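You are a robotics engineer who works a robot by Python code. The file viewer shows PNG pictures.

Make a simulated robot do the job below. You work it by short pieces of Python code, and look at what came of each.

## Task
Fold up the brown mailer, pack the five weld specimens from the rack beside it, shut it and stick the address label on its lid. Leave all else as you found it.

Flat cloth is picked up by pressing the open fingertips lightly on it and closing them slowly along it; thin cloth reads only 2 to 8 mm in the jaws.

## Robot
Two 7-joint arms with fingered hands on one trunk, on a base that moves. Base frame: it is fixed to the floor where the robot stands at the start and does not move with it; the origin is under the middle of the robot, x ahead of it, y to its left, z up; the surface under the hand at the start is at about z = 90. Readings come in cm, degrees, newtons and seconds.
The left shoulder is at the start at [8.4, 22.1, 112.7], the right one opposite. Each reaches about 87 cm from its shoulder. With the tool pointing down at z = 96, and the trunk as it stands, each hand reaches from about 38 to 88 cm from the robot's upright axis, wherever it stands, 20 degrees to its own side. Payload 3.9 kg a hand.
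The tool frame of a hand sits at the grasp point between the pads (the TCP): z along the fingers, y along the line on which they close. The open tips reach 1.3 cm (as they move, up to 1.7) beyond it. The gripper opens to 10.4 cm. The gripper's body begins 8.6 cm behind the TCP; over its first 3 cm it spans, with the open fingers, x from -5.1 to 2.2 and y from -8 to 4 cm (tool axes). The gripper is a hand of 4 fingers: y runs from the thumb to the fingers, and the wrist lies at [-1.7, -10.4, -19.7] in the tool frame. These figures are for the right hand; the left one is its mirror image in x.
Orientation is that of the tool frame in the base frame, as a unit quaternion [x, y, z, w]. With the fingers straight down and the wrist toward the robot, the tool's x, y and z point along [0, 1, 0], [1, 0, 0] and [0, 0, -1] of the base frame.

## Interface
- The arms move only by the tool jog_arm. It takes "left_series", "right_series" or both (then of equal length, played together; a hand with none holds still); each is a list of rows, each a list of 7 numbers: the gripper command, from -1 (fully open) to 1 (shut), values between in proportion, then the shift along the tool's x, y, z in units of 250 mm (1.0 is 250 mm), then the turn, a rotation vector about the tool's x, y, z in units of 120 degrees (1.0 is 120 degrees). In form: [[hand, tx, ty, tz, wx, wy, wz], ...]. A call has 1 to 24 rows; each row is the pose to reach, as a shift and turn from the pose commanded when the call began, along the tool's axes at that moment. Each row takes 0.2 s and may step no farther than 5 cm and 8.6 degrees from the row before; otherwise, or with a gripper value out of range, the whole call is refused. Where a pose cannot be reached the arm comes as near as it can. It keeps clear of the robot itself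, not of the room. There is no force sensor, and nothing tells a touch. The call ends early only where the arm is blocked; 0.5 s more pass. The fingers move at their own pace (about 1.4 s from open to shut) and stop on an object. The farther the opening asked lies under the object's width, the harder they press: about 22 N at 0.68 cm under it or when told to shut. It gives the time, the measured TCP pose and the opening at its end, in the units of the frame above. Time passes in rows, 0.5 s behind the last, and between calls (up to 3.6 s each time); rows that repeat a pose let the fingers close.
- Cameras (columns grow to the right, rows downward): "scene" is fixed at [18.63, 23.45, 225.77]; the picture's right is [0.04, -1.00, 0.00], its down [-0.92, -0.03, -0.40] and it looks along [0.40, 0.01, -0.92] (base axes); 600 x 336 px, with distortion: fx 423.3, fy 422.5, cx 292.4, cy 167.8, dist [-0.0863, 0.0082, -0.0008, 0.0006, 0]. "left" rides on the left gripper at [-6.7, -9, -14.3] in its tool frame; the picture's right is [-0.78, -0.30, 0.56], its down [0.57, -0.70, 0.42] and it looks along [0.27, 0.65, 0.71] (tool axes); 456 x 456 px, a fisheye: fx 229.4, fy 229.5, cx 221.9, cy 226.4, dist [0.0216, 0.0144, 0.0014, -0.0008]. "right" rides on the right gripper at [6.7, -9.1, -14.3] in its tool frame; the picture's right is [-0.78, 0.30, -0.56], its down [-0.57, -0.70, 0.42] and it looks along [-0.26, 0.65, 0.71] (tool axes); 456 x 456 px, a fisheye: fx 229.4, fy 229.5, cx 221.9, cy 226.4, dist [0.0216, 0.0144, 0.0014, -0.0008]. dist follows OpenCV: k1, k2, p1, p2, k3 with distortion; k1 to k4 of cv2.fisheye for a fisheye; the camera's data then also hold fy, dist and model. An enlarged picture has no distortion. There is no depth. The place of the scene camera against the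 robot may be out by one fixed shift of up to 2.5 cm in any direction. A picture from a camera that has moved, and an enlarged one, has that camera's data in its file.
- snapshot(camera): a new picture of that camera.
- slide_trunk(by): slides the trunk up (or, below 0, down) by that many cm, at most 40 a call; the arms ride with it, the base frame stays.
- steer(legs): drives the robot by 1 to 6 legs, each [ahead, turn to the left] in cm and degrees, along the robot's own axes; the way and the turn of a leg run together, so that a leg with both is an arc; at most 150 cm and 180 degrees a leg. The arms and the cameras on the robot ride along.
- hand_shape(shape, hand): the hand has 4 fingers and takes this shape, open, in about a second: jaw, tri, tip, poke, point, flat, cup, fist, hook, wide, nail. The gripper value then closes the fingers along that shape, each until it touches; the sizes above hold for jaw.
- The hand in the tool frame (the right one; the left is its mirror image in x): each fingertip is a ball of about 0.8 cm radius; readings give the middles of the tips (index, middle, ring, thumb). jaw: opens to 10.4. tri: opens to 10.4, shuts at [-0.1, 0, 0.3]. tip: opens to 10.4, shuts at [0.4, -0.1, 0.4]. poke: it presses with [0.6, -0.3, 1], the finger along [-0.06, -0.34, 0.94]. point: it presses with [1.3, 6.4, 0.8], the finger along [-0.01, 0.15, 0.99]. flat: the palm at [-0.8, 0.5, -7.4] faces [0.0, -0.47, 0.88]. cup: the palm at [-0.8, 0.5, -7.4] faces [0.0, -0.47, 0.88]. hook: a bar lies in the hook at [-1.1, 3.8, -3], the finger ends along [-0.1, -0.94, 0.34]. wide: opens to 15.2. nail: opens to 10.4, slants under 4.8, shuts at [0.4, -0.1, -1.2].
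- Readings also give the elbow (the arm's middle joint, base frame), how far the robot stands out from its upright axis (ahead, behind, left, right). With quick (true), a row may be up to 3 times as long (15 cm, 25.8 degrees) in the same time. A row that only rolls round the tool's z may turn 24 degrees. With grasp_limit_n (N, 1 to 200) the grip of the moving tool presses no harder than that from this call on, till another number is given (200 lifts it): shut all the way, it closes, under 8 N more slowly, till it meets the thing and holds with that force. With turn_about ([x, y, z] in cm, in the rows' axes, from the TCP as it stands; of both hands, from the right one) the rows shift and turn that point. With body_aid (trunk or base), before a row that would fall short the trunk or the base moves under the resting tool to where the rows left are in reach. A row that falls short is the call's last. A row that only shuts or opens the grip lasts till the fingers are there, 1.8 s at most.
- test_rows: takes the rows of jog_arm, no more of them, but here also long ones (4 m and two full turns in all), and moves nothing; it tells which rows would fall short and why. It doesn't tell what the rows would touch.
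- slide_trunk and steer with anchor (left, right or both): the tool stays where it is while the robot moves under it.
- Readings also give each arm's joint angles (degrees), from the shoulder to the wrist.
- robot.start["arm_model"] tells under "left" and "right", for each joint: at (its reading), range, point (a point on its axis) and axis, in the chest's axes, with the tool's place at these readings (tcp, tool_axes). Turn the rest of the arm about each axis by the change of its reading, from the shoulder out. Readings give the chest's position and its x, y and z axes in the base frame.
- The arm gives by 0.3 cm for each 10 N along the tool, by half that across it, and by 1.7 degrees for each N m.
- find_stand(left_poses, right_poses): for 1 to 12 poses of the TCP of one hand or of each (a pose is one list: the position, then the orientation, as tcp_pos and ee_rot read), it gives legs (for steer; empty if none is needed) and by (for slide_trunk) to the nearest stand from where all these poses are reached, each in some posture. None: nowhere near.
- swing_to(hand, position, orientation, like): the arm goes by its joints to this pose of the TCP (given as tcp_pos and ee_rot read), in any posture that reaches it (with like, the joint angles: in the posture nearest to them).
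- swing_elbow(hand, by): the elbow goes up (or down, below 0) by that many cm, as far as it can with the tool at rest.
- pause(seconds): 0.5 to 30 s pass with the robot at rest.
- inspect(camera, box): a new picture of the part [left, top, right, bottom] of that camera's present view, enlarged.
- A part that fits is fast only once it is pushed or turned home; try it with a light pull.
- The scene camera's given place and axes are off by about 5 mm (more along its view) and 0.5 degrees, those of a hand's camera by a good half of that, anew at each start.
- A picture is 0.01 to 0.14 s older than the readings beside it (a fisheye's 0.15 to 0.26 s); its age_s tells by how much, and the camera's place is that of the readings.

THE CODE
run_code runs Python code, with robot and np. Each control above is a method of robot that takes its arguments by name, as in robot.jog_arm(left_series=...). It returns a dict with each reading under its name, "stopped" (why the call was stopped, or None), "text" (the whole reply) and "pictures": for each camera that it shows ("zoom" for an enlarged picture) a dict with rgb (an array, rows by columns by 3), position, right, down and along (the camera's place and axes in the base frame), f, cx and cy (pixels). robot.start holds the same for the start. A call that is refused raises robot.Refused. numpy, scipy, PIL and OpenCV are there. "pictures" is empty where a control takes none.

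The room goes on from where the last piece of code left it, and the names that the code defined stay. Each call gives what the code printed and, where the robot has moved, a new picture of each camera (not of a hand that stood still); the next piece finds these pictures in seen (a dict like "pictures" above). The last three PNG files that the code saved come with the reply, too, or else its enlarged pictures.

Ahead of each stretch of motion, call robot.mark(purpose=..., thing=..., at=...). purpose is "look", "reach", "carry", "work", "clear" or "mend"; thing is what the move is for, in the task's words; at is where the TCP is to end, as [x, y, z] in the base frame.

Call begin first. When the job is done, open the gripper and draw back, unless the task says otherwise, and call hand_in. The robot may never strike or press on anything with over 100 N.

Request:
begin()

```text
The code runs in /workdir/runs/start0.
clock: 0.0
left_tcp_pos: [56.04, 26.69, 108.9]
left_ee_rot: [0.707, 0.707, 0.0, -0.001]
left_finger_gap: 10.39
left_shape: jaw
left_fingertips: [[-1.18, 5.88, 0.34], [1.1, 6.01, 0.37], [3.5, 6.03, -0.04], [0.01, -6.0, 0.04]]
left_joint angles: [42.7, 42.4, -2.3, 119.4, 43.9, -115.1, 33.3]
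left_elbow: [28.3, 39.12, 99.51]
right_tcp_pos: [53.87, -23.38, 111.51]
right_ee_rot: [0.708, 0.707, 0.0, 0.0]
right_finger_gap: 10.35
right_shape: jaw
right_fingertips: [[1.21, 5.85, 0.33], [-1.07, 6.02, 0.41], [-3.6, 5.9, 0.05], [0.07, -6.08, 0.14]]
right_joint angles: [75.7, 92.8, -49.2, 127.7, 83.7, -78.5, 57.4]
right_elbow: [18.33, -48.2, 121.63]
trunk travel left (down, up): [-57.5, 36.5]
robot x, y, heading: [0.16, -0.0, 0.2]
stands out: [63.8, 23.5, 46.6, 55.3]
chest position: [-0.0, 0.04, 112.16]
chest axes: [[1.0, 0.0, -0.0002], [0.0, 1.0, 0.0], [0.0002, 0.0, 1.0]]
at 0 s; pictures: scene, right, left
```

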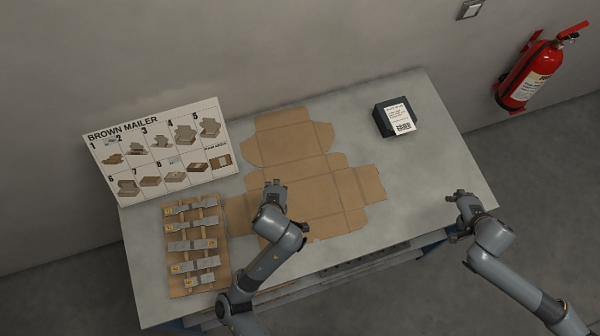

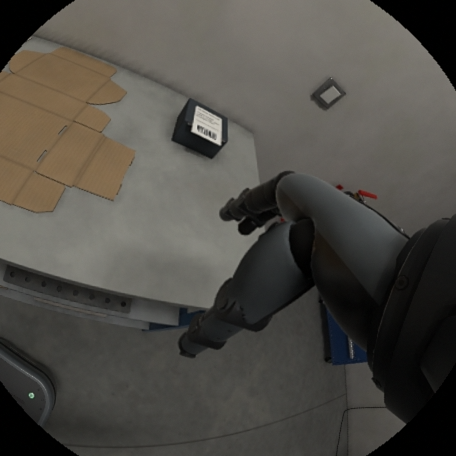

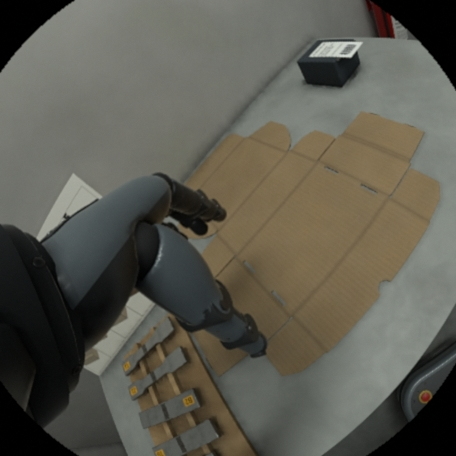

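```python
import json
print(robot.start.keys())
for k,v in robot.start['pictures'].items():
    print(k,{a:(b if a!='rgb' else b.shape) for a,b in v.items()})
print(json.dumps(robot.start['arm_model']))
r=robot.inspect(camera='scene',box=[80,90,245,215])
r2=robot.inspect(camera='scene',box=[210,95,400,265])
r3=robot.inspect(camera='scene',box=[150,185,250,305])
print(r['text'])
print({a:(b if a!='rgb' else b.shape) for a,b in r['pictures']['zoom'].items()})
```

```text
dict_keys(['stopped', 'text', 'clock', 'left_tcp_pos', 'left_ee_rot', 'left_finger_gap', 'left_shape', 'left_fingertips', 'left_joint angles', 'left_elbow', 'right_tcp_pos', 'right_ee_rot', 'right_finger_gap', 'right_shape', 'right_fingertips', 'right_joint angles', 'right_elbow', 'trunk travel left (down, up)', 'robot x, y, heading', 'stands out', 'chest position', 'chest axes', 'pictures', 'arm_model'])
scene {'position': array([ 18.63,  23.45, 225.77]), 'right': array([ 0.0372, -0.9993,  0.    ]), 'down': array([-0.917 , -0.0342, -0.3974]), 'along': array([ 0.3971,  0.0148, -0.9176]), 'f': 423.3, 'cx': 292.4, 'cy': 167.8, 'fy': 422.5, 'dist': array([-0.0863,  0.0082, -0.0008,  0.0006,  0.    ]), 'model': 'radial', 'age_s': 0.079, 'rgb': (336, 600, 3)}
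right {'position': array([ 44.78, -16.71, 125.91]), 'right': array([ 0.2966, -0.7759,  0.5568]), 'down': array([-0.7011, -0.5728, -0.4246]), 'along': array([ 0.6484, -0.2645, -0.7139]), 'f': 229.4, 'cx': 221.9, 'cy': 226.4, 'fy': 229.5, 'dist': array([ 0.0216,  0.0144,  0.0014, -0.0008]), 'model': 'fisheye', 'age_s': 0.196, 'rgb': (456, 456, 3)}
left {'position': array([ 46.98,  19.93, 123.13]), 'right': array([-0.2957, -0.7763, -0.5566]), 'down': array([-0.7018,  0.5719, -0.4248]), 'along': array([ 0.6481,  0.2651, -0.714 ]), 'f': 229.4, 'cx': 221.9, 'cy': 226.4, 'fy': 229.5, 'dist': array([ 0.0216,  0.0144,  0.0014, -0.0008]), 'model': 'fisheye', 'age_s': 0.24, 'rgb': (456, 456, 3)}
{"left": {"at": [42.65, 42.39, -2.29, 119.36, 43.95, -115.07, 33.3], "range": [[-66.0, 170.0], [-23.0, 147.0], [-147.0, 147.0], [2.0, 144.0], [-164.0, 164.0], [-115.0, 115.0], [-172.0, 172.0]], "point": [[6.98, 15.36, 0.01], [8.37, 22.15, 0.53], [13.69, 27.38, -3.9], [28.33, 38.91, -12.36], [34.82, 34.71, -4.11], [45.63, 28.34, 16.33], [48.94, 28.34, 11.93]], "axis": [[0.0001, -0.9553, -0.2955], [0.7354, -0.2002, 0.6474], [-0.6132, -0.6034, 0.5099], [0.2589, -0.7633, -0.5919], [-0.3498, 0.4971, -0.794], [-0.4384, -0.8359, -0.3302], [-0.6016, 0.0, 0.7988]], "slides": [false, false, false, false, false, false, false], "tcp": [56.07, 26.66, -3.33], "tool_axes": [[-0.0002, 1.0, -0.0002], [1.0, 0.0002, -0.0002], [-0.0002, -0.0002, -1.0]]}, "right": {"at": [75.74, 92.81, -49.19, 127.73, 83.69, -78.5, 57.43], "range": [[-66.0, 170.0], [-23.0, 147.0], [-147.0, 147.0], [2.0, 144.0], [-164.0, 164.0], [-115.0, 115.0], [-172.0, 172.0]], "point": [[6.98, -15.35, 0.01], [8.97, -21.85, 1.49], [11.06, -30.03, 3.46], [18.53, -48.2, 9.2], [26.59, -40.85, 12.16], [43.3, -25.04, 18.96], [46.61, -25.04, 14.57]],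 "axis": [[-0.0001, -0.9553, 0.2955], [-0.2462, -0.2864, -0.9259], [0.2406, -0.9435, 0.2279], [-0.4272, 0.1079, 0.8977], [0.5421, 0.8252, 0.1588], [0.6723, -0.5393, 0.5072], [0.6021, -0.0002, -0.7984]], "slides": [false, false, false, false, false, false, false], "tcp": [53.75, -23.36, -0.69], "tool_axes": [[0.001, 1.0, 0.0005], [1.0, -0.001, 0.0004], [0.0004, 0.0005, -1.0]]}}
2.58 times; it has an f, cx and cy of its own
{'position': array([ 18.63,  23.45, 225.77]), 'right': array([ 0.0372, -0.9993,  0.    ]), 'down': array([-0.917 , -0.0342, -0.3974]), 'along': array([ 0.3971,  0.0148, -0.9176]), 'f': 1093.5, 'cx': 642.9, 'cy': 206.3, 'age_s': 0.079, 'rgb': (332, 600, 3)}
at 0 s; pictures: 002_zoom.png, 003_zoom.png, 004_zoom.png
```

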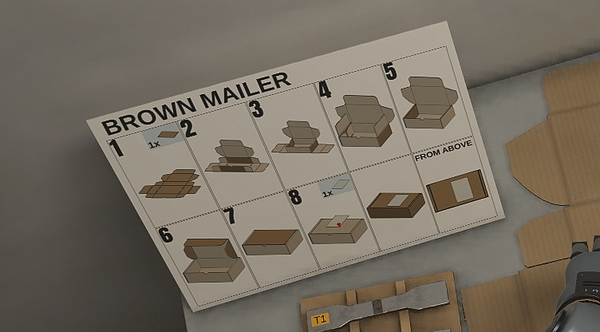

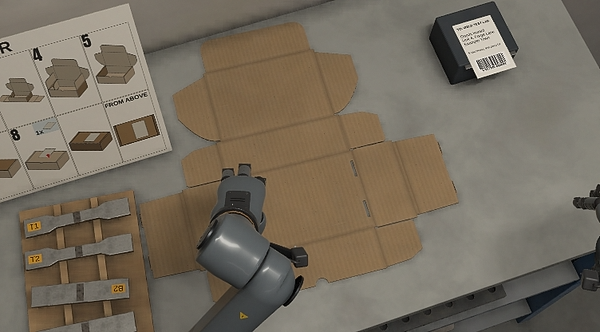

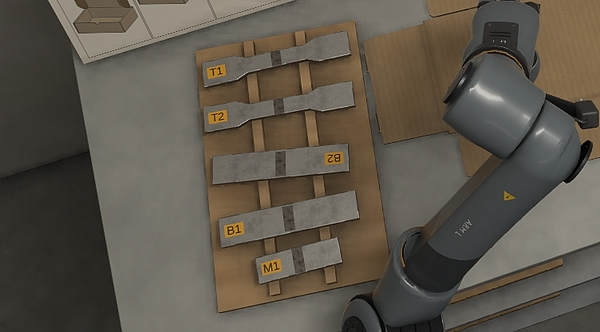

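```python
r=robot.inspect(camera='scene',box=[95,125,175,175])
r2=robot.inspect(camera='scene',box=[150,100,230,150])
r3=robot.inspect(camera='scene',box=[105,155,185,205])
```

```text
at 0 s; pictures: 005_zoom.png, 006_zoom.png, 007_zoom.png
```

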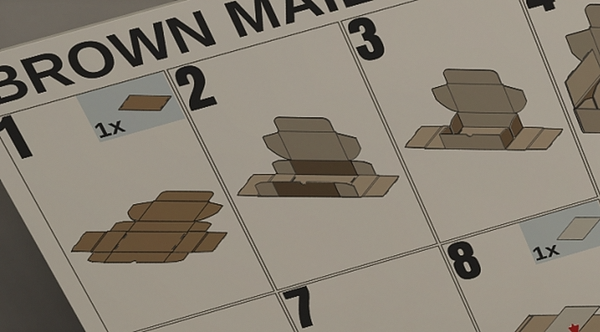

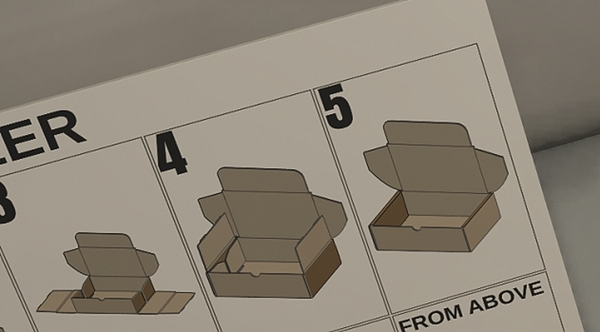

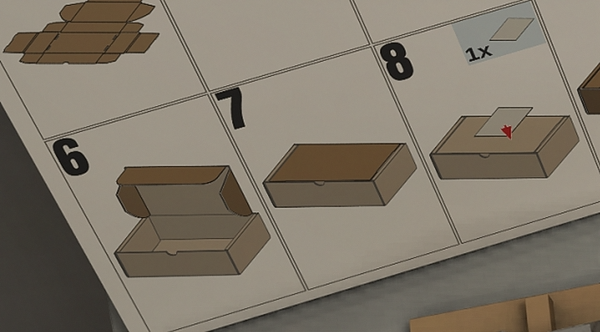

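```python
r=robot.inspect(camera='scene',box=[160,135,240,190])
r2=robot.inspect(camera='scene',box=[355,85,435,145])
r3=robot.inspect(camera='left',box=[180,100,450,390])
```

```text
at 0 s; pictures: 008_zoom.png, 009_zoom.png, 010_zoom.png
```

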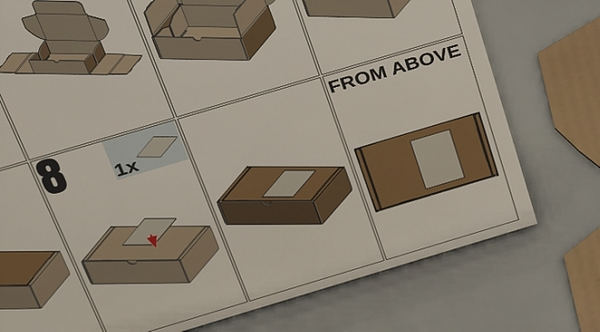

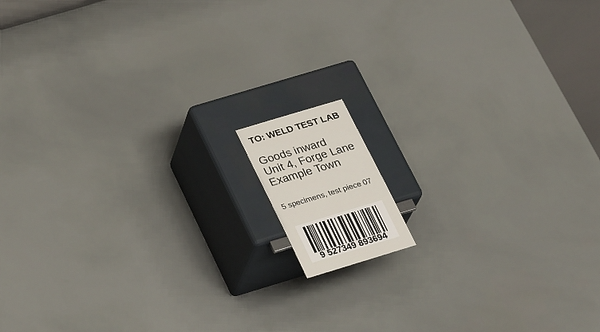

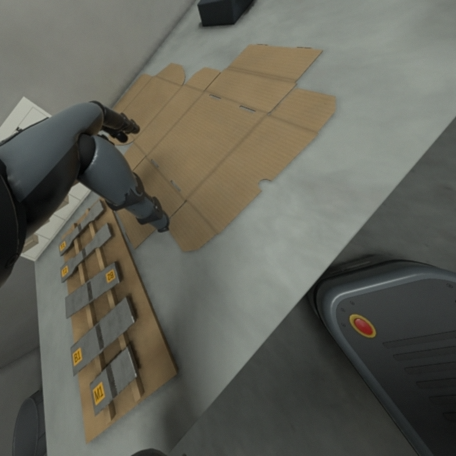

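```python
import cv2
from PIL import Image, ImageDraw
from scipy.spatial.transform import Rotation as Rot, Slerp
np.set_printoptions(precision=2,suppress=True,linewidth=160)
def camR(c):
    M=np.array([c['right'],c['down'],c['along']],float)
    u,s,vt=np.linalg.svd(M); return u@vt
def proj(c,P):
    P=np.asarray(P,float); sh=P.shape[:-1]; P=P.reshape(-1,3)
    q=(P-np.array(c['position']))@camR(c).T
    f=c['f']; fy=c.get('fy',f); m=c.get('model')
    if m=='fisheye':
        r=np.hypot(q[:,0],q[:,1])+1e-12; th=np.arctan2(r,q[:,2]); k=c['dist']
        td=th*(1+k[0]*th**2+k[1]*th**4+k[2]*th**6+k[3]*th**8)
        x=q[:,0]/r*td; y=q[:,1]/r*td
    else:
        z=np.where(q[:,2]>1e-6,q[:,2],1e-6)
        x=q[:,0]/z; y=q[:,1]/z
        if m=='radial':
            k1,k2,p1,p2,k3=c['dist']; r2=x*x+y*y; g=1+k1*r2+k2*r2**2+k3*r2**3
            x,y=x*g+2*p1*x*y+p2*(r2+2*x*x), y*g+p1*(r2+2*y*y)+2*p2*x*y
    return np.stack([f*x+c['cx'],fy*y+c['cy']],-1).reshape(sh+(2,))
def ray(c,uv):
    f=c['f']; fy=c.get('fy',f); m=c.get('model')
    x=(uv[0]-c['cx'])/f; y=(uv[1]-c['cy'])/fy
    if m=='fisheye':
        td=np.hypot(x,y)+1e-12; th=td; k=c['dist']
        for _ in range(30): th=td/(1+k[0]*th**2+k[1]*th**4+k[2]*th**6+k[3]*th**8)
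        d=np.array([x/td*np.sin(th),y/td*np.sin(th),np.cos(th)])
    else:
        if m=='radial':
            k1,k2,p1,p2,k3=c['dist']; x0,y0=x,y
            for _ in range(30):
                r2=x*x+y*y; g=1+k1*r2+k2*r2**2+k3*r2**3
                x=(x0-(2*p1*x*y+p2*(r2+2*x*x)))/g; y=(y0-(p1*(r2+2*y*y)+2*p2*x*y))/g
        d=np.array([x,y,1.0])
    d=camR(c).T@d; return d/np.linalg.norm(d)
def onz(c,uv,z):
    d=ray(c,uv); p=np.array(c['position'],float); return p+d*(z-p[2])/d[2]
def tri(*obs):
    A=np.zeros((3,3)); b=np.zeros(3); L=[]
    for c,uv in obs:
        d=ray(c,uv); M=np.eye(3)-np.outer(d,d); A+=M; b+=M@np.array(c['position']); L.append((M,np.array(c['position'])))
    P=np.linalg.solve(A,b); return P,[round(float(np.linalg.norm(M@(P-p))),2) for M,p in L]
def ortho(c,O,ex,ey,xr,yr,s=10,grid=5,name=None,gain=1.0):
    # picture right = ex, picture up = ey
    xs=np.arange(xr[0],xr[1],1/s); ys=np.arange(yr[1],yr[0],-1/s)
    X,Y=np.meshgrid(xs,ys); P=np.array(O,float)+X[...,None]*np.array(ex,float)+Y[...,None]*np.array(ey,float)
    uv=proj(c,P).astype(np.float32)
    im=cv2.remap(np.ascontiguousarray(c['rgb']),uv[...,0],uv[...,1],cv2.INTER_CUBIC)
    im=np.clip(im*gain,0,255).astype(np.uint8)
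    I=Image.fromarray(im)
    if grid:
        d=ImageDraw.Draw(I,'RGBA')
        for x in np.arange(np.ceil(xr[0]/grid)*grid,xr[1],grid):
            d.line([((x-xr[0])*s,0),((x-xr[0])*s,im.shape[0])],fill=(0,255,255,60)); d.text(((x-xr[0])*s+2,2),f'{x:g}',fill=(255,255,0,255))
        for y in np.arange(np.ceil(yr[0]/grid)*grid,yr[1],grid):
            d.line([(0,(yr[1]-y)*s),(im.shape[1],(yr[1]-y)*s)],fill=(0,255,255,60)); d.text((2,(yr[1]-y)*s+2),f'{y:g}',fill=(255,255,0,255))
    if name: I.save(name)
    return I
S0=robot.start['pictures']
for k in ['scene','left','right']:
    ortho(S0[k],[0,0,90.3],[0,-1,0],[1,0,0],(-70,30),(25,105),s=10,name=f'o_{k}.png',gain=1.3)
```

```text
at 0 s; pictures: o_scene.png, o_left.png, o_right.png
```

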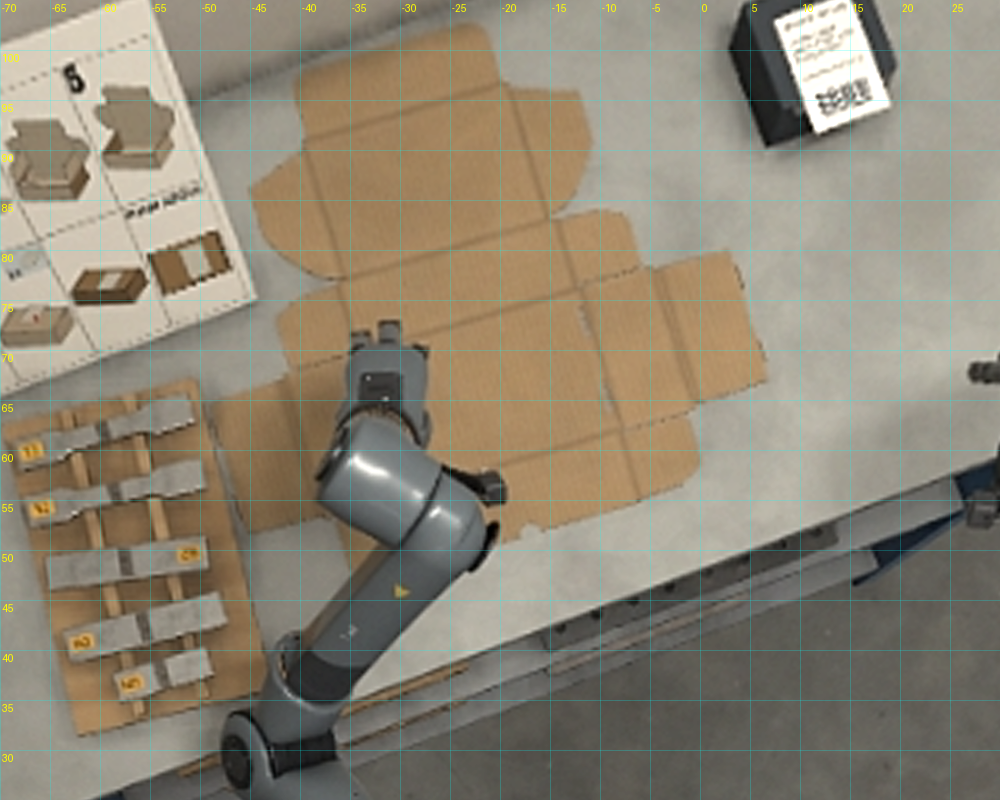

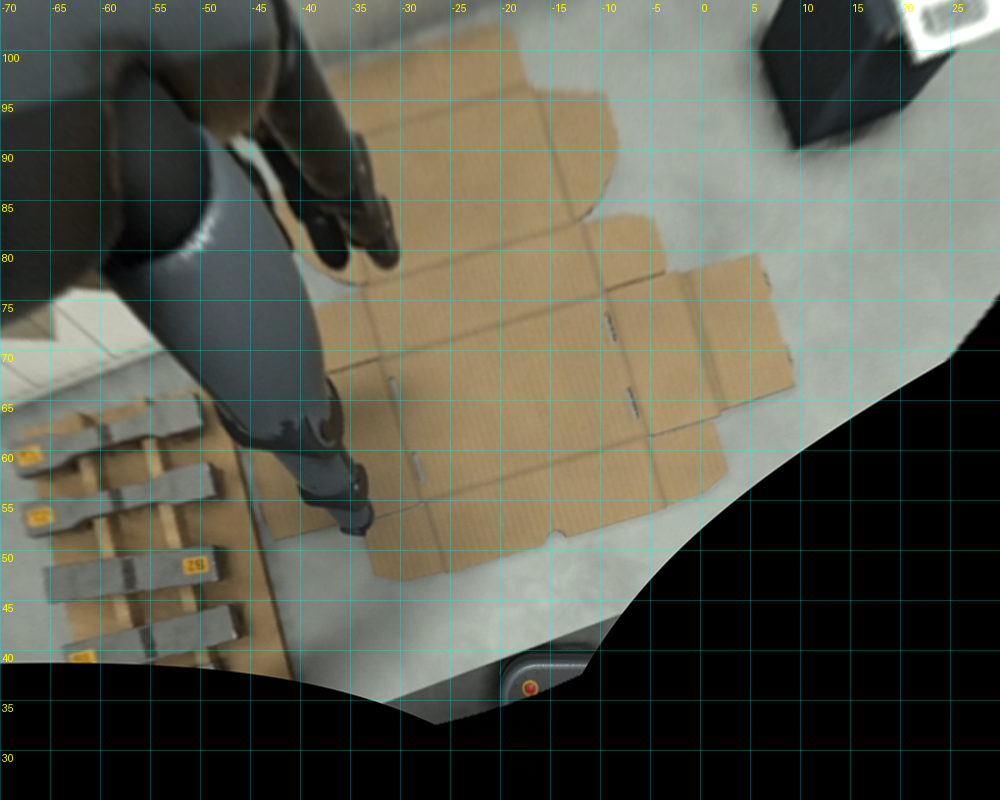

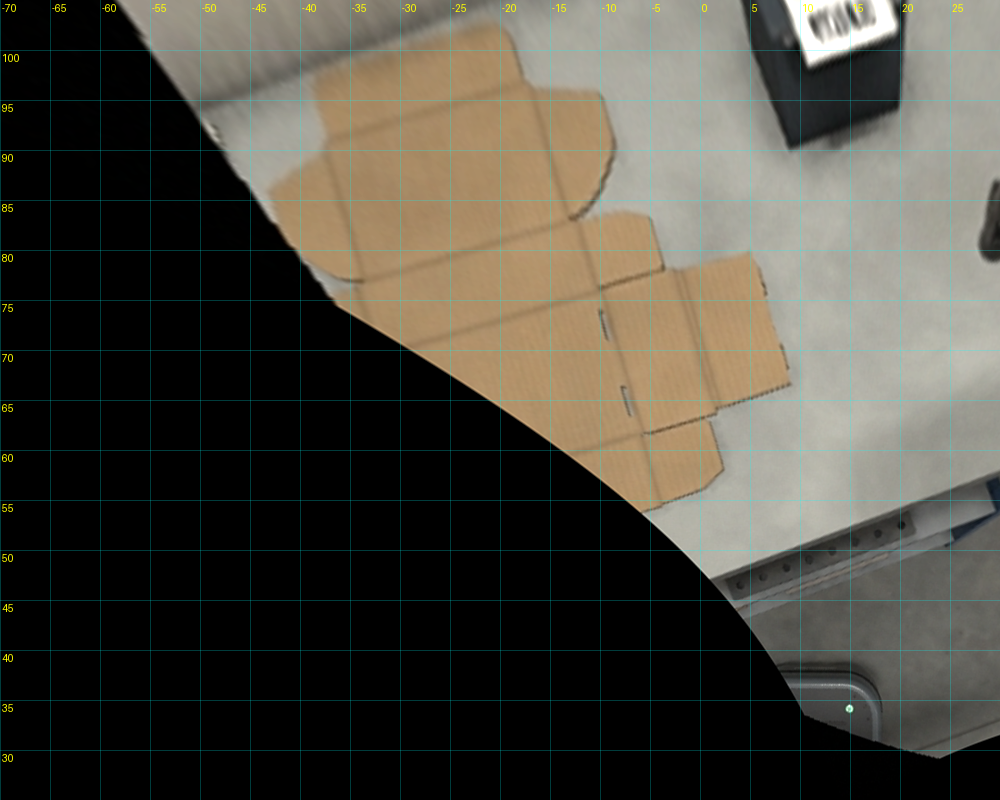

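```python
def zoom(cam,box):
    return robot.inspect(camera=cam,box=[int(round(b)) for b in box])['pictures']['zoom']
Z={}
Z['s1']=zoom('scene',[295,150,395,206])
Z['s2']=zoom('scene',[285,195,385,251])
Z['s3']=zoom('scene',[235,100,345,162])
for k in Z: print(k,Z[k]['rgb'].shape,Z[k]['f'],Z[k]['cx'],Z[k]['cy'],Z[k]['along'])
```

```text
s1 (332, 600, 3) 2488.3 -11.0 105.2 [ 0.4   0.01 -0.92]
s2 (332, 600, 3) 2476.8 48.8 -159.7 [ 0.4   0.01 -0.92]
s3 (332, 600, 3) 2251.4 312.7 362.5 [ 0.4   0.01 -0.92]
at 0 s; pictures: 011_zoom.png, 012_zoom.png, 013_zoom.png
```

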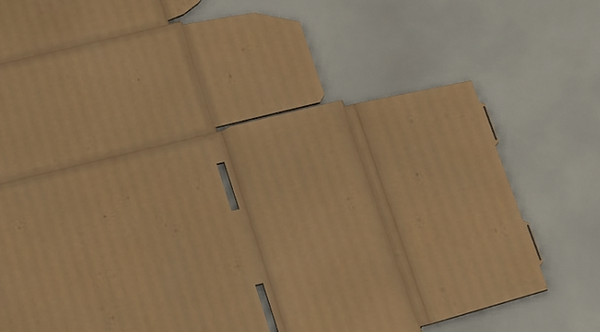

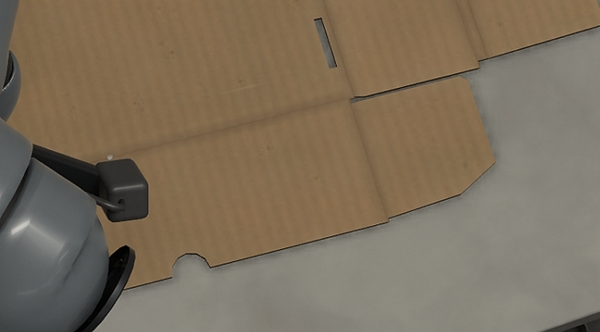

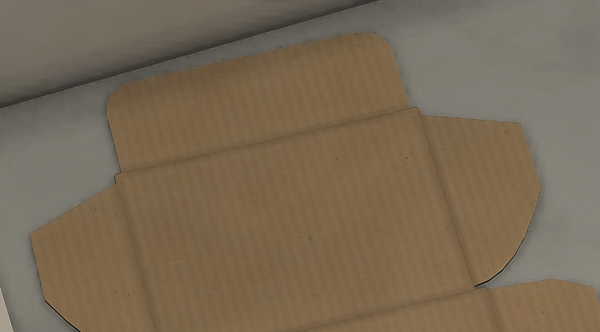

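```python
Z['l1']=zoom('left',[310,100,440,230])
Z['l2']=zoom('left',[210,240,350,380])
Z['r1']=zoom('right',[0,90,140,230])
for k in Z: print(k,Z[k]['rgb'].shape,Z[k]['f'],Z[k]['cx'],Z[k]['cy'],Z[k]['along'])
```

```text
s1 (332, 600, 3) 2488.3 -11.0 105.2 [ 0.4   0.01 -0.92]
s2 (332, 600, 3) 2476.8 48.8 -159.7 [ 0.4   0.01 -0.92]
s3 (332, 600, 3) 2251.4 312.7 362.5 [ 0.4   0.01 -0.92]
l1 (456, 456, 3) 407.2 -164.2 402.9 [ 0.65  0.27 -0.71]
l2 (456, 456, 3) 557.9 40.6 -33.5 [ 0.65  0.27 -0.71]
r1 (456, 456, 3) 367.0 592.4 405.8 [ 0.65 -0.26 -0.71]
at 0 s; pictures: 014_zoom.png, 015_zoom.png, 016_zoom.png
```

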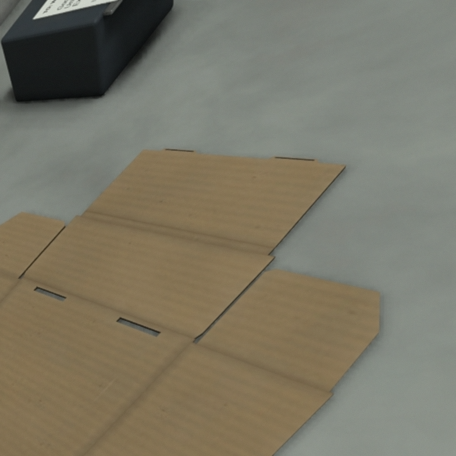

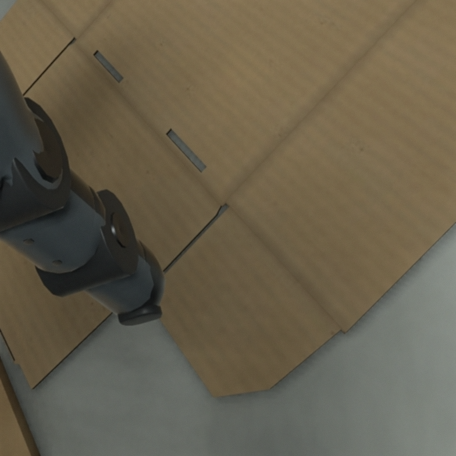

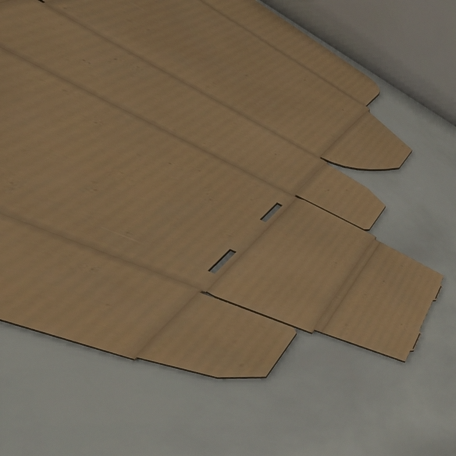

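```python
pairs={'innerF':((346,166),(406,359),('s1',(548,290))),'innerB':((143,150),(445,274),('s1',(472,81))),
'slotN':((138,326),(222,261),('s2',(325,43))),'slotF':((50,293),(271,212),('s1',(228,186))),
'earF2':((381,291),(268,376),('s2',(495,162))),'earF3':((379,330),(219,377),('s2',(461,194))),'outerF':((275,256),(312,331),('s2',(479,68))),
'fwTop':((332,394),(136,358),('s2',(388,222)))}
for k,(a,b,(s,c)) in pairs.items():
    P,e=tri((Z['l1'],a),(Z['r1'],b)); print(k,P,e,'scene',onz(Z[s],c,P[2])-P)
```

```text
innerF [66.39 -9.17 90.72] [0.27, 0.27] scene [0.35 2.35 0.  ]
innerB [79.46 -5.42 90.68] [0.26, 0.26] scene [0.27 2.43 0.  ]
slotN [64.52  6.91 90.69] [0.13, 0.13] scene [0.49 2.4  0.  ]
slotF [71.95  9.08 90.7 ] [0.14, 0.14] scene [ 0.52  2.42 -0.  ]
earF2 [57.93 -2.65 90.66] [0.17, 0.17] scene [0.39 2.45 0.  ]
earF3 [56.01 -0.62 90.67] [0.11, 0.11] scene [0.38 2.39 0.  ]
outerF [63.44 -1.87 90.72] [0.19, 0.19] scene [0.38 2.4  0.  ]
fwTop [54.3   3.56 90.55] [0.18, 0.18] scene [ 0.37  2.3  -0.  ]
at 0 s; pictures: none, as the robot has not moved
```

```python
SH=np.array([-0.4,-2.4,0])
def fix(c):
    c=dict(c)
    if c['position'][2]>200: c['position']=np.array(c['position'])+SH
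    return c
zt=90.65
def S(k,uv,z=zt): return onz(fix(Z[k]),uv,z)
sl=[onz(Z['l2'],(186,150),zt),onz(Z['l2'],(108,66),zt),onz(Z['l1'],(138,326),zt),onz(Z['l1'],(50,293),zt)]
print(np.array(sl))
C0=np.mean(sl,0); d=(sl[2]+sl[3]-sl[0]-sl[1])/2; print(C0,np.linalg.norm(d),np.degrees(np.arctan2(d[0],-d[1])))
a=S('s1',(472,81))-S('s1',(548,290)); print(np.degrees(np.arctan2(a[1],a[0])))
a=S('s3',(418,107))-S('s3',(115,174)); print(np.degrees(np.arctan2(a[0],-a[1])))
yaw=np.radians(16.2)
def setframe(C,yaw_):
    global BO,EU,EV,EZ,BR,yaw
    yaw=yaw_; BO=np.array([C[0],C[1],0.]); EV=np.array([np.cos(yaw),np.sin(yaw),0]); EU=np.array([np.sin(yaw),-np.cos(yaw),0]); EZ=np.array([0,0,1.]); BR=np.array([EU,EV,EZ]).T
setframe(C0,yaw)
def toB(P): return (np.asarray(P,float)-BO)@BR
def W(p): return BO+np.asarray(p,float)@BR.T
pts={'s1':[(472,81),(548,290),(356,105),(343,101),(420,326),(215,128),(224,130),(323,103),(301,22),(261,13),(185,25),(182,23),(217,163),(224,162),(232,210),(239,208),(484,105),(497,140),(528,225),(541,260),(168,21)],
's2':[(350,98),(357,96),(479,68),(480,61),(466,75),(495,162),(461,194),(389,218),(388,222),(210,267),(172,276),(190,253),(314,19),(321,18),(330,69),(337,67)],
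's3':[(115,174),(120,172),(418,107),(410,106),(390,45),(372,32),(120,83),(107,105),(422,114),(521,123),(541,190),(525,240),(500,272),(475,285),(30,233),(44,299),(116,183),(487,288)]}
for k in pts:
    for uv in pts[k]: print(k,uv,toB(S(k,uv))[:2])
for uv in [(34,388),(218,396),(270,387),(346,332),(222,206),(74,39)]: print('l2',uv,toB(onz(Z['l2'],uv,zt))[:2])
ortho(fix(S0['scene']),BO+[0,0,zt],EU,EV,(-55,55),(-30,45),s=10,name='o_scene.png',gain=1.3)
```

```text
[[58.04 28.09 90.65]
 [65.45 30.29 90.65]
 [64.39  6.93 90.65]
 [71.81  9.09 90.65]]
[64.92 18.6  90.65] 22.11029301315615 16.704158726197594
16.447175004412266
16.290540747612383
s1 (472, 81) [27.06  7.15]
s1 (548, 290) [27.12 -6.38]
s1 (356, 105) [19.91  7.34]
s1 (343, 101) [19.24  7.77]
s1 (420, 326) [19.33 -6.66]
s1 (215, 128) [11.41  7.95]
s1 (224, 130) [11.89  7.7 ]
s1 (323, 103) [18.06  7.94]
s1 (301, 22) [18.34 13.33]
s1 (261, 13) [16.18 14.49]
s1 (185, 25) [11.53 14.84]
s1 (182, 23) [11.39 15.01]
s1 (217, 163) [10.9   5.78]
s1 (224, 162) [11.32  5.74]
s1 (232, 210) [10.93  2.74]
s1 (239, 208) [11.36  2.76]
s1 (484, 105) [27.26  5.5 ]
s1 (497, 140) [27.28  3.18]
s1 (528, 225) [27.31 -2.33]
s1 (541, 260) [27.33 -4.55]
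s1 (168, 21) [10.61 15.34]
s2 (350, 98) [11.58 -7.05]
s2 (357, 96) [12.   -7.04]
s2 (479, 68) [19.25 -7.13]
s2 (480, 61) [19.44 -6.75]
s2 (466, 75) [18.4  -7.35]
s2 (495, 162) [ 18.41 -12.64]
s2 (461, 194) [ 15.98 -13.94]
s2 (389, 218) [ 11.67 -14.27]
s2 (388, 222) [ 11.54 -14.47]
s2 (210, 267) [  1.24 -14.51]
s2 (172, 276) [ -0.93 -14.49]
s2 (190, 253) [  0.38 -13.49]
s2 (314, 19) [10.94 -2.  ]
s2 (321, 18) [11.35 -2.04]
s2 (330, 69) [10.97 -5.12]
s2 (337, 67) [11.39 -5.1 ]
s3 (115, 174) [-10.78  29.39]
s3 (120, 172) [-10.42  29.46]
s3 (418, 107) [10.52 29.42]
s3 (410, 106) [10.01 29.63]
s3 (390, 45) [ 9.92 34.68]
s3 (372, 32) [ 8.97 36.  ]
s3 (120, 83) [-8.96 36.26]
s3 (107, 105) [-10.2   34.78]
s3 (422, 114) [10.64 28.82]
s3 (521, 123) [17.04 26.49]
s3 (541, 190) [16.91 21.19]
s3 (525, 240) [14.81 17.82]
s3 (500, 272) [12.53 15.94]
s3 (475, 285) [10.66 15.43]
s3 (30, 233) [-17.25  26.4 ]
s3 (44, 299) [-17.3   21.38]
s3 (116, 183) [-10.86  28.7 ]
s3 (487, 288) [11.37 15.02]
l2 (34, 388) [-26.64  -6.95]
l2 (218, 396) [-17.92 -13.09]
l2 (270, 387) [-15.61 -14.22]
l2 (346, 332) [-11.26 -14.72]
l2 (222, 206) [-11.65  -7.43]
l2 (74, 39) [-11.58   7.41]
at 0 s; pictures: o_scene.png
```

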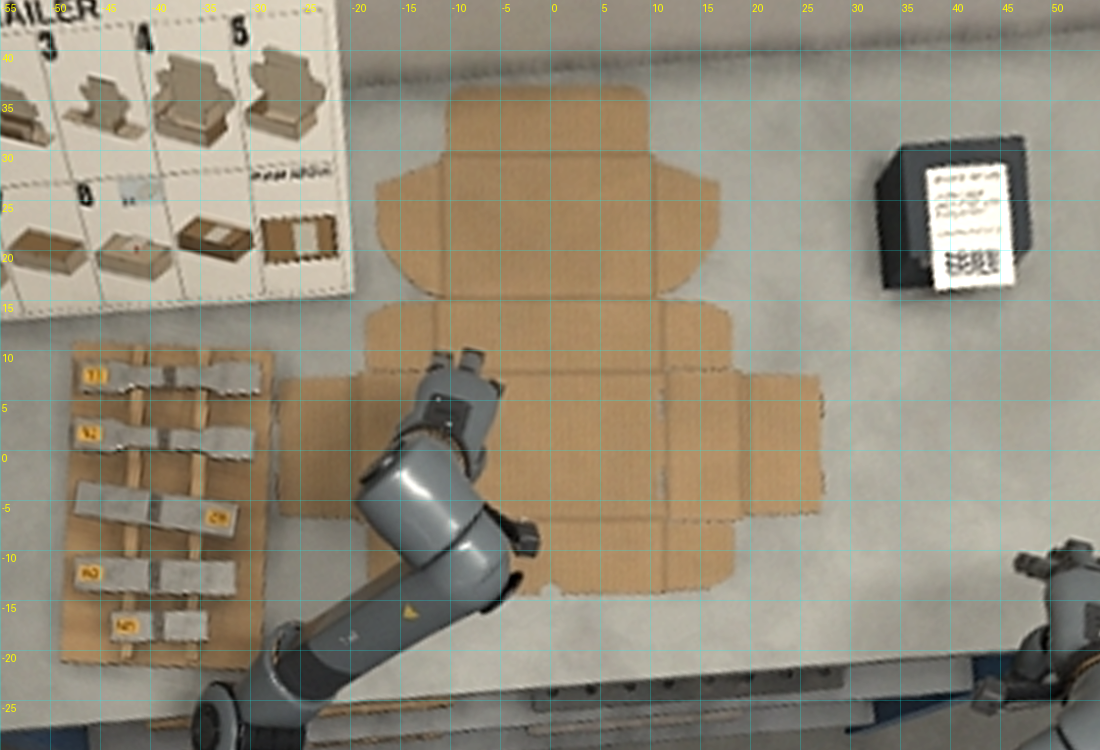

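```python
Z['rf']=zoom('right',[200,170,300,270])
Z['rt']=zoom('right',[165,280,265,380])
Z['sr']=zoom('scene',[420,175,540,275])
```

```text
at 0 s; pictures: 017_zoom.png, 018_zoom.png, 019_zoom.png
```

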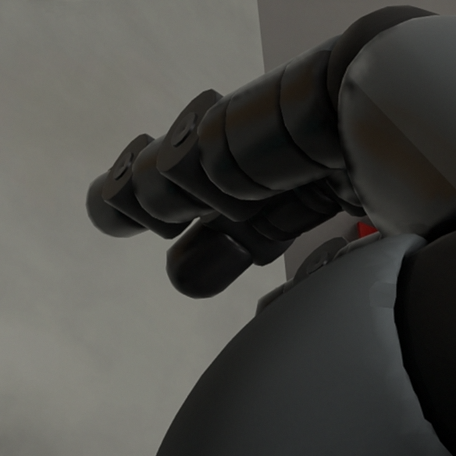

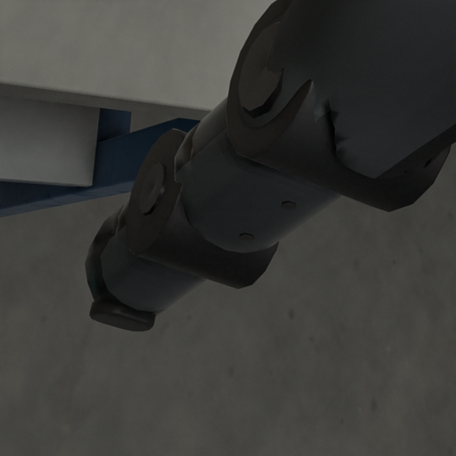

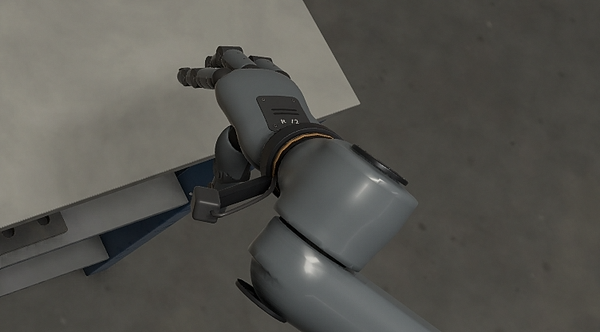

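```python
Z['lf']=zoom('left',[150,165,250,265])
Z['sb']=zoom('scene',[130,190,510,336])
Z['rb']=zoom('right',[0,230,220,450])
```

```text
at 0 s; pictures: 020_zoom.png, 021_zoom.png, 022_zoom.png
```

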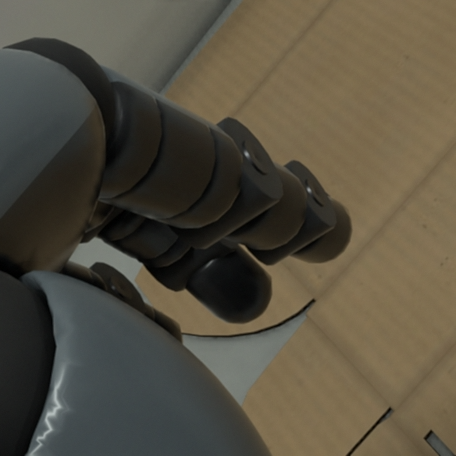

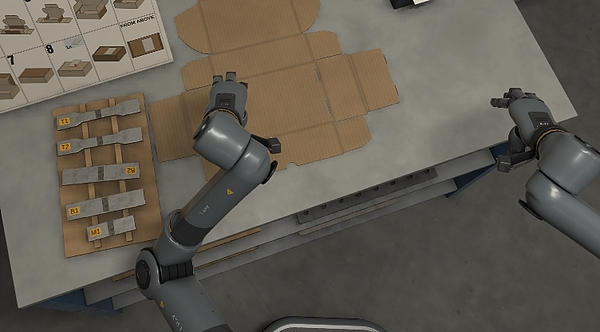

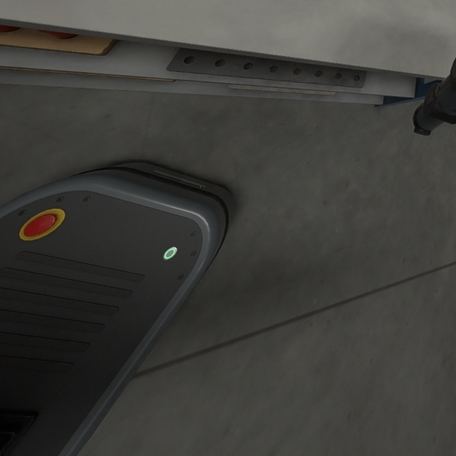

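```python
P,e=tri((S0['left'],(425,397)),(Z['rb'],(42,224))); print('red button',P,e)
for uv in [(110,165),(150,162),(200,175),(232,200),(225,235)]: print('base rim',uv,onz(Z['rb'],uv,P[2]-3),onz(Z['rb'],uv,10))
sc=fix(S0['scene'])
print('table corners',[toB(onz(sc,uv,90.45)) for uv in [(140,329),(498,207),(423,67),(300,274)]])
print('wall foot',toB(S('s3',(0,106),90.45)),toB(S('s3',(375,0),90.45)))
# bench lower parts
for a,b in [((188,59),(306,219)),((356,77),(430,175))]:
    P,e=tri((Z['rb'],a),(fix(Z['sb']),b)); print('shelf item',toB(P),e)
AM=robot.start['arm_model']
def fk(h,q):
    m=AM[h]; T=np.eye(4); pts=[];axs=[]
    for i in range(7):
        a=np.array(m['axis'][i]); a/=np.linalg.norm(a); p=np.array(m['point'][i])
        pts.append(T[:3,:3]@p+T[:3,3]); axs.append(T[:3,:3]@a)
        R=Rot.from_rotvec(a*np.radians(q[i]-m['at'][i])).as_matrix(); A=np.eye(4); A[:3,:3]=R; A[:3,3]=p-R@p; T=T@A
    return T[:3,:3]@np.array(m['tcp'])+T[:3,3], T[:3,:3]@np.array(m['tool_axes']).T, np.array(pts), np.array(axs)
for h in ['left','right']:
    p,R,pts,axs=fk(h,np.zeros(7)); print(h,p,'\n',pts,'\n',axs)
```

```text
red button [15.17 11.49 26.77] [0.01, 0.01]
base rim (110, 165) [24.75 12.08 23.77] [22.05 15.96 10.  ]
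base rim (150, 162) [27.18  6.19 23.77] [24.81  9.28 10.  ]
base rim (200, 175) [27.69 -5.16 23.77] [25.39 -3.61 10.  ]
base rim (232, 200) [ 25.1  -15.93  23.77] [ 22.45 -15.82  10.  ]
base rim (225, 235) [ 18.96 -19.87  23.77] [ 15.48 -20.29  10.  ]
table corners [array([-59.42, -28.19,  90.45]), array([ 63.44, -18.6 ,  90.45]), array([59.29, 42.23, 90.45]), array([ -7.72, -23.42,  90.45])]
wall foot [-17.36  36.61  90.45] [ 9.88 38.6  90.45]
shelf item [  4.31 -19.58  53.37] [0.96, 0.96]
shelf item [ 38.42 -17.52  58.28] [0.72, 0.72]
left [  3.52  26.77 -84.99] 
 [[  6.98  15.36   0.01]
 [  6.98  22.31   0.01]
 [  6.98  22.3   -8.67]
 [  9.97  22.3  -28.91]
 [  7.    22.3  -39.82]
 [  7.01  28.46 -63.  ]
 [  7.    28.45 -68.51]] 
 [[ 0.   -0.96 -0.3 ]
 [ 1.    0.    0.  ]
 [-0.    0.    1.  ]
 [-0.   -1.    0.  ]
 [-0.    0.    1.  ]
 [-0.   -1.    0.  ]
 [-0.    0.    1.  ]]
right [  3.5  -26.79 -84.98] 
 [[  6.98 -15.35   0.01]
 [  6.98 -22.31   0.01]
 [  6.98 -22.3   -8.66]
 [  9.96 -22.3  -28.91]
 [  6.99 -22.31 -39.81]
 [  6.99 -28.47 -62.99]
 [  6.99 -28.47 -68.49]] 
 [[-0.   -0.96  0.3 ]
 [-1.    0.   -0.  ]
 [ 0.    0.   -1.  ]
 [ 0.   -1.   -0.  ]
 [ 0.   -0.   -1.  ]
 [ 0.   -1.    0.  ]
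 [ 0.    0.   -1.  ]]
at 0 s; pictures: none, as the robot has not moved
```

```python
R0=np.array([[-1,0,0],[0,1,0],[0,0,-1.]]).T   # tool axes in box frame: x=-u,y=+v,z=down
def ori(yw=0,tilt=0,side=0):
    # yaw about w (ccw), tilt: fingers lean toward tool y, side: roll about the forward direction
    return Rot.from_euler('z',yw,degrees=True).as_matrix()@Rot.from_euler('y',side,degrees=True).as_matrix()@Rot.from_euler('x',tilt,degrees=True).as_matrix()@R0
def ik(h,p,R,q0,iters=60,soft=0.0):
    rg=np.array(AM[h]['range']); q=np.array(q0,float); mid=rg.mean(1); half=(rg[:,1]-rg[:,0])/2
    for it in range(iters):
        pc,Rc,pts,axs=fk(h,q)
        e=np.r_[(p-pc)/20,Rot.from_matrix(R@Rc.T).as_rotvec()]
        J=np.vstack([np.cross(axs,pc-pts).T/20,axs.T])
        Jp=J.T@np.linalg.inv(J@J.T+1e-3*np.eye(6))
        x=(q-mid)/half
        dq=Jp@e+(np.eye(7)-Jp@J)@(-soft*x**7*(it<iters-8))
        n=np.abs(dq).max()
        if n>0.3: dq*=0.3/n
        q=np.clip(q+np.degrees(dq),rg[:,0],rg[:,1])
        if soft==0 and np.linalg.norm(e)<1e-4: break
    pc,Rc,pts,axs=fk(h,q)
    err=np.linalg.norm(p-pc)+20*np.linalg.norm(Rot.from_matrix(R@Rc.T).as_rotvec())
    return q,err,np.min(np.minimum(q-rg[:,0],rg[:,1]-q))
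B2C=np.array([[0,1,0],[-1,0,0],[0,0,1.]])  # box axes -> chest axes when square
def chk(h,pb,Rb,D,ch,u0=0):
    p=B2C@(np.array(pb,float)-[u0,0,0])+[D,0,90.45-ch]; R=B2C@Rb
    best=None
    for q0 in [[42,42,-2,119,44,-100,33],[75,90,-49,120,83,-78,57],[40,50,-30,80,40,-40,0]]:
        q,err,m=ik(h,p,R,q0,40,0.3)
        s=m if err<0.3 else -err
        if best is None or s>best[0]: best=(s,q)
    return best
tests=[('right',(3,-12,0),ori(0)),('right',(16,-11,0),ori(90)),('right',(16,11,0),ori(90)),('right',(25,0,0),ori(90)),('right',(5,0,12),ori(90)),('right',(5,11,5),ori(0)),('right',(-5,0,1),ori(45)),
('right',(40,16,6),ori(0,70)),('right',(0,-5,9),ori(0,60)),('right',(10,10,16),ori(90,45)),('left',(-40,-18,2),ori(0)),('left',(-40,7,2),ori(0)),('left',(0,0,2),ori(0)),('left',(0,0,12),ori(0))]
for D,ch in [(67.5,112),(60,112),(60,125),(60,135),(56,125)]:
    print(D,ch,[int(chk(h,p,R,D,ch)[0]) for h,p,R in tests])
```

```text
67.5 112 [23, 43, -7, 27, 30, 50, 57, 50, 39, -6, 15, 61, 42, 38]
60 112 [10, 26, 28, 34, 36, 44, 42, 47, 28, 23, 3, 50, 34, 34]
60 125 [25, 33, -1, 43, 46, 53, 49, 45, 40, 0, 13, 57, 43, 35]
60 135 [39, 43, -4, 46, 53, 50, 52, -1, 39, -3, 29, 69, 51, 43]
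56 125 [20, 24, 41, 47, 43, 49, 43, 44, 38, 29, 11, 49, 34, 27]
at 0 s; pictures: none, as the robot has not moved
```

```python
def brief(r):
    s=f"t={r['clock']} stopped={r['stopped']}"
    for h in ['left','right']:
        s+=f"\n {h}: B{toB(r[h+'_tcp_pos'])-[0,0,ZT]} gap {r[h+'_finger_gap']} q {np.round(r[h+'_joint angles']).astype(int).tolist()} tips {r[h+'_fingertips']}"
    print(s)
ZT=90.45
robot.mark(purpose='reach',thing='brown mailer',at=[55.7,42.7,119.9])
r=robot.steer(legs=[[9.5,16.3]]); print(r['text'])
r=robot.slide_trunk(by=11)
r=robot.hand_shape(shape='nail',hand='right'); print(r['text']); brief(r)
```

```text
clock: 1.9
left_tcp_pos: [55.95, 42.28, 109.0]
left_ee_rot: [0.602, 0.798, 0.0, 0.0]
left_finger_gap: 10.39
left_shape: jaw
left_fingertips: [[-1.18, 5.88, 0.34], [1.1, 6.01, 0.37], [3.5, 6.03, -0.04], [0.01, -6.0, 0.04]]
left_joint angles: [42.7, 42.4, -2.4, 119.3, 43.9, -115.1, 33.3]
left_elbow: [25.86, 46.61, 99.81]
right_tcp_pos: [67.61, -6.33, 111.48]
right_ee_rot: [0.602, 0.799, 0.0, 0.0]
right_finger_gap: 10.37
right_shape: jaw
right_fingertips: [[1.21, 5.85, 0.33], [-1.07, 6.02, 0.41], [-3.46, 6.01, -0.01], [0.07, -6.08, 0.14]]
right_joint angles: [75.7, 92.7, -49.2, 127.6, 83.6, -78.5, 57.4]
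right_elbow: [40.6, -39.81, 121.32]
trunk travel left (down, up): [-57.5, 36.5]
robot x, y, heading: [9.46, 1.22, 16.1]
stands out: [63.8, 24.4, 46.6, 55.3]
chest position: [9.34, 1.27, 112.22]
chest axes: [[0.9608, 0.2771, 0.0003], [-0.2771, 0.9608, 0.0004], [-0.0002, -0.0004, 1.0]]
clock: 4.7
left_tcp_pos: [55.84, 42.37, 119.89]
left_ee_rot: [0.602, 0.798, 0.0, 0.0]
left_finger_gap: 10.39
left_shape: jaw
left_fingertips: [[-1.18, 5.88, 0.34], [1.1, 6.01, 0.37], [3.5, 6.03, -0.04], [0.01, -6.0, 0.04]]
left_joint angles: [43.2, 42.4, -2.3, 119.1, 44.1, -115.3, 33.3]
left_elbow: [25.81, 46.43, 110.79]
right_tcp_pos: [67.45, -6.22, 122.55]
right_ee_rot: [0.601, 0.799, 0.001, -0.001]
right_finger_gap: 9.82
right_shape: nail
right_fingertips: [[1.17, 5.82, 0.25], [-1.09, -0.32, -4.39], [-2.95, -0.66, -4.77], [0.07, -6.08, 0.14]]
right_joint angles: [75.6, 92.4, -48.5, 127.3, 83.8, -79.1, 57.2]
right_elbow: [40.68, -39.61, 132.13]
trunk travel left (down, up): [-68.5, 25.5]
robot x, y, heading: [9.46, 1.22, 16.1]
stands out: [63.9, 24.4, 46.6, 55.2]
chest position: [9.48, 1.31, 122.89]
chest axes: [[0.9606, 0.2778, 0.0], [-0.2778, 0.9606, 0.0], [0.0, 0.0, 1.0]]
t=4.7 stopped=None
 left: B[-25.36  -2.09  29.44] gap 10.39 q [43, 42, -2, 119, 44, -115, 33] tips [[-1.18, 5.88, 0.34], [1.1, 6.01, 0.37], [3.5, 6.03, -0.04], [0.01, -6.0, 0.04]]
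 right: B[24.54 -4.5  32.1 ] gap 9.82 q [76, 92, -48, 127, 84, -79, 57] tips [[1.17, 5.82, 0.25], [-1.09, -0.32, -4.39], [-2.95, -0.66, -4.77], [0.07, -6.08, 0.14]]
at 5 s; pictures: scene, right, left
```

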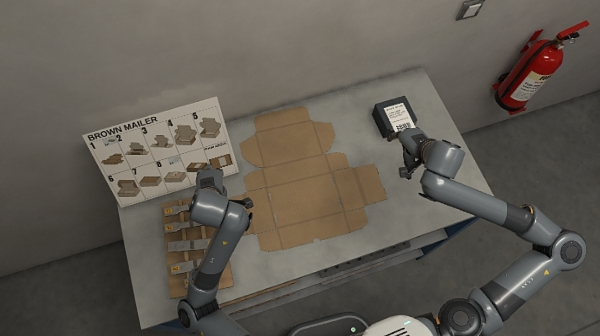

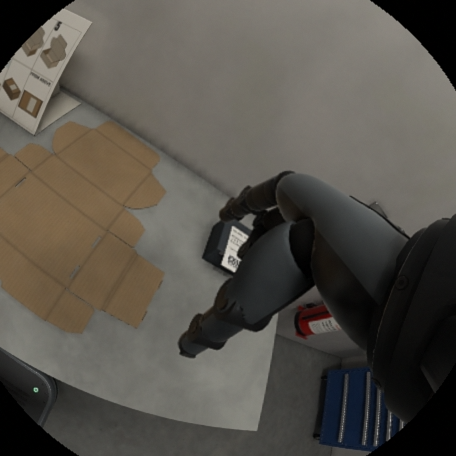

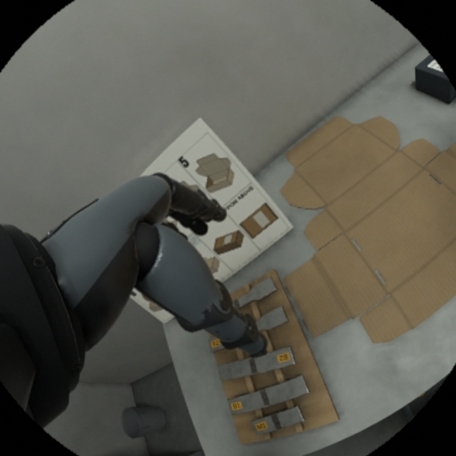

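```python
# refine frame with the now free scene view and both hand cameras
Z['a']=zoom('scene',[215,165,335,260]); 
def rotm(ax,deg): return Rot.from_rotvec(np.array(ax,float)*np.radians(deg)).as_matrix()
def hinge(p,ax,deg):
    T=np.eye(4); R=rotm(ax,deg); T[:3,:3]=R; T[:3,3]=np.array(p,float)-R@np.array(p,float); return T
HU,HV,HH=11.8,7.45,7.35
def panels(A):
    g=lambda k:A.get(k,0.)
    out={}; wz=0.1
    def put(n,T,pl):
        P=np.array([[x,y,0.2,1] for x,y in pl]); out[n]=(P@T.T)[:,:3]
    I=np.eye(4)
    put('base',I,[(-HU,-HV),(HU,-HV),(HU,HV),(-HU,HV)])
    Tf=hinge([0,-HV,wz],[-1,0,0],g('F')); Tb=hinge([0,HV,wz],[1,0,0],g('B'))
    put('F',Tf,[(-11.5,-HV),(11.5,-HV),(11.5,-14.8),(1.1,-14.8),(0,-13.8),(-1.1,-14.8),(-11.5,-14.8)])
    put('B',Tb,[(-11.5,HV),(11.5,HV),(11.5,14.75),(-11.5,14.75)])
    Tl=Tb@hinge([0,14.8,wz],[1,0,0],g('L')); put('L',Tl,[(-10.65,14.8),(10.65,14.8),(10.65,29.1),(-10.65,29.1)])
    Tt=Tl@hinge([0,29.1,wz],[1,0,0],g('T')); put('T',Tt,[(-10.1,29.1),(10.1,29.1),(10.1,34.5),(9,35.8),(-9,35.8),(-10.1,34.5)])
    for s,n in [(1,'r'),(-1,'l')]:
        ax=[0,-s,0]; m=lambda pl:[(s*x,y) for x,y in pl]
        put('EF'+n,Tf@hinge([s*11.5,0,wz],ax,g('EF'+n)),m([(11.5,-7.7),(18.3,-7.7),(18.3,-13.1),(16,-14.35),(11.5,-14.6)]))
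        put('EB'+n,Tb@hinge([s*11.5,0,wz],ax,g('EB'+n)),m([(11.5,7.7),(18.3,7.7),(18.3,13.1),(16,14.35),(11.5,14.6)]))
        To=hinge([s*HU,0,wz],ax,g('O'+n)); put('O'+n,To,m([(HU,-7.45),(19.2,-7.45),(19.2,7.45),(HU,7.45)]))
        Tr=To@hinge([s*19.2,0,wz],ax,g('R'+n)); put('R'+n,Tr,m([(19.2,-7.0),(19.9,-7.0),(19.9,7.0),(19.2,7.0)]))
        Ti=Tr@hinge([s*19.9,0,wz],ax,g('I'+n)); put('I'+n,Ti,m([(19.9,-7.0),(27.05,-6.8),(27.05,6.8),(19.9,7.0)]))
        put('D'+n,Tl@hinge([s*10.65,0,wz],ax,g('D'+n)),m([(10.65,15.1),(12.55,15.6),(14.85,17.5),(17.05,20.9),(17.1,26.1),(10.65,28.45)]))
        for k in (1,-1): put(f'slot{n}{k}',I,m([(10.9,k*2.35),(11.33,k*2.35),(11.33,k*5.45),(10.9,k*5.45)]))
    return out
POSE=[0,0,0]  # du,dv,dyaw of the box in the frame
def bw(P,pose=None):
    pose=POSE if pose is None else pose
    return W(np.asarray(P,float)@rotm([0,0,1],pose[2]).T+[pose[0],pose[1],ZT])
def overlay(c,A,name,pose=None,s=2,only=None,gain=1.3,extra=None):
    c=fix(c); im=np.clip(c['rgb']*gain,0,255).astype(np.uint8); I=Image.fromarray(im).resize((im.shape[1]*s,im.shape[0]*s),Image.BICUBIC); d=ImageDraw.Draw(I,'RGBA')
    if A is not None:
      for n,P in panels(A).items():
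        if only and n not in only: continue
        Q=np.vstack([np.linspace(P[i],P[(i+1)%len(P)],8) for i in range(len(P))])
        uv=(proj(c,bw(Q,pose))+0.5)*s-0.5; d.line([tuple(x) for x in uv],fill=(0,255,255,170),width=1)
    if extra is not None:
        for x in (proj(c,np.array(extra))+0.5)*s-0.5: d.ellipse([x[0]-3,x[1]-3,x[0]+3,x[1]+3],outline=(255,0,0,255))
    I.save(name)
setframe(C0+EV*0.1,np.radians(16.4)); SH=np.array([-0.55,-2.45,0])
Z['b']=zoom('right',[0,130,190,340]); Z['c']=zoom('left',[270,130,455,345])
overlay(Z['a'],{},'a.png'); overlay(Z['b'],{},'b.png'); overlay(Z['c'],{},'c.png')
```

```text
at 5 s; pictures: a.png, b.png, c.png
```

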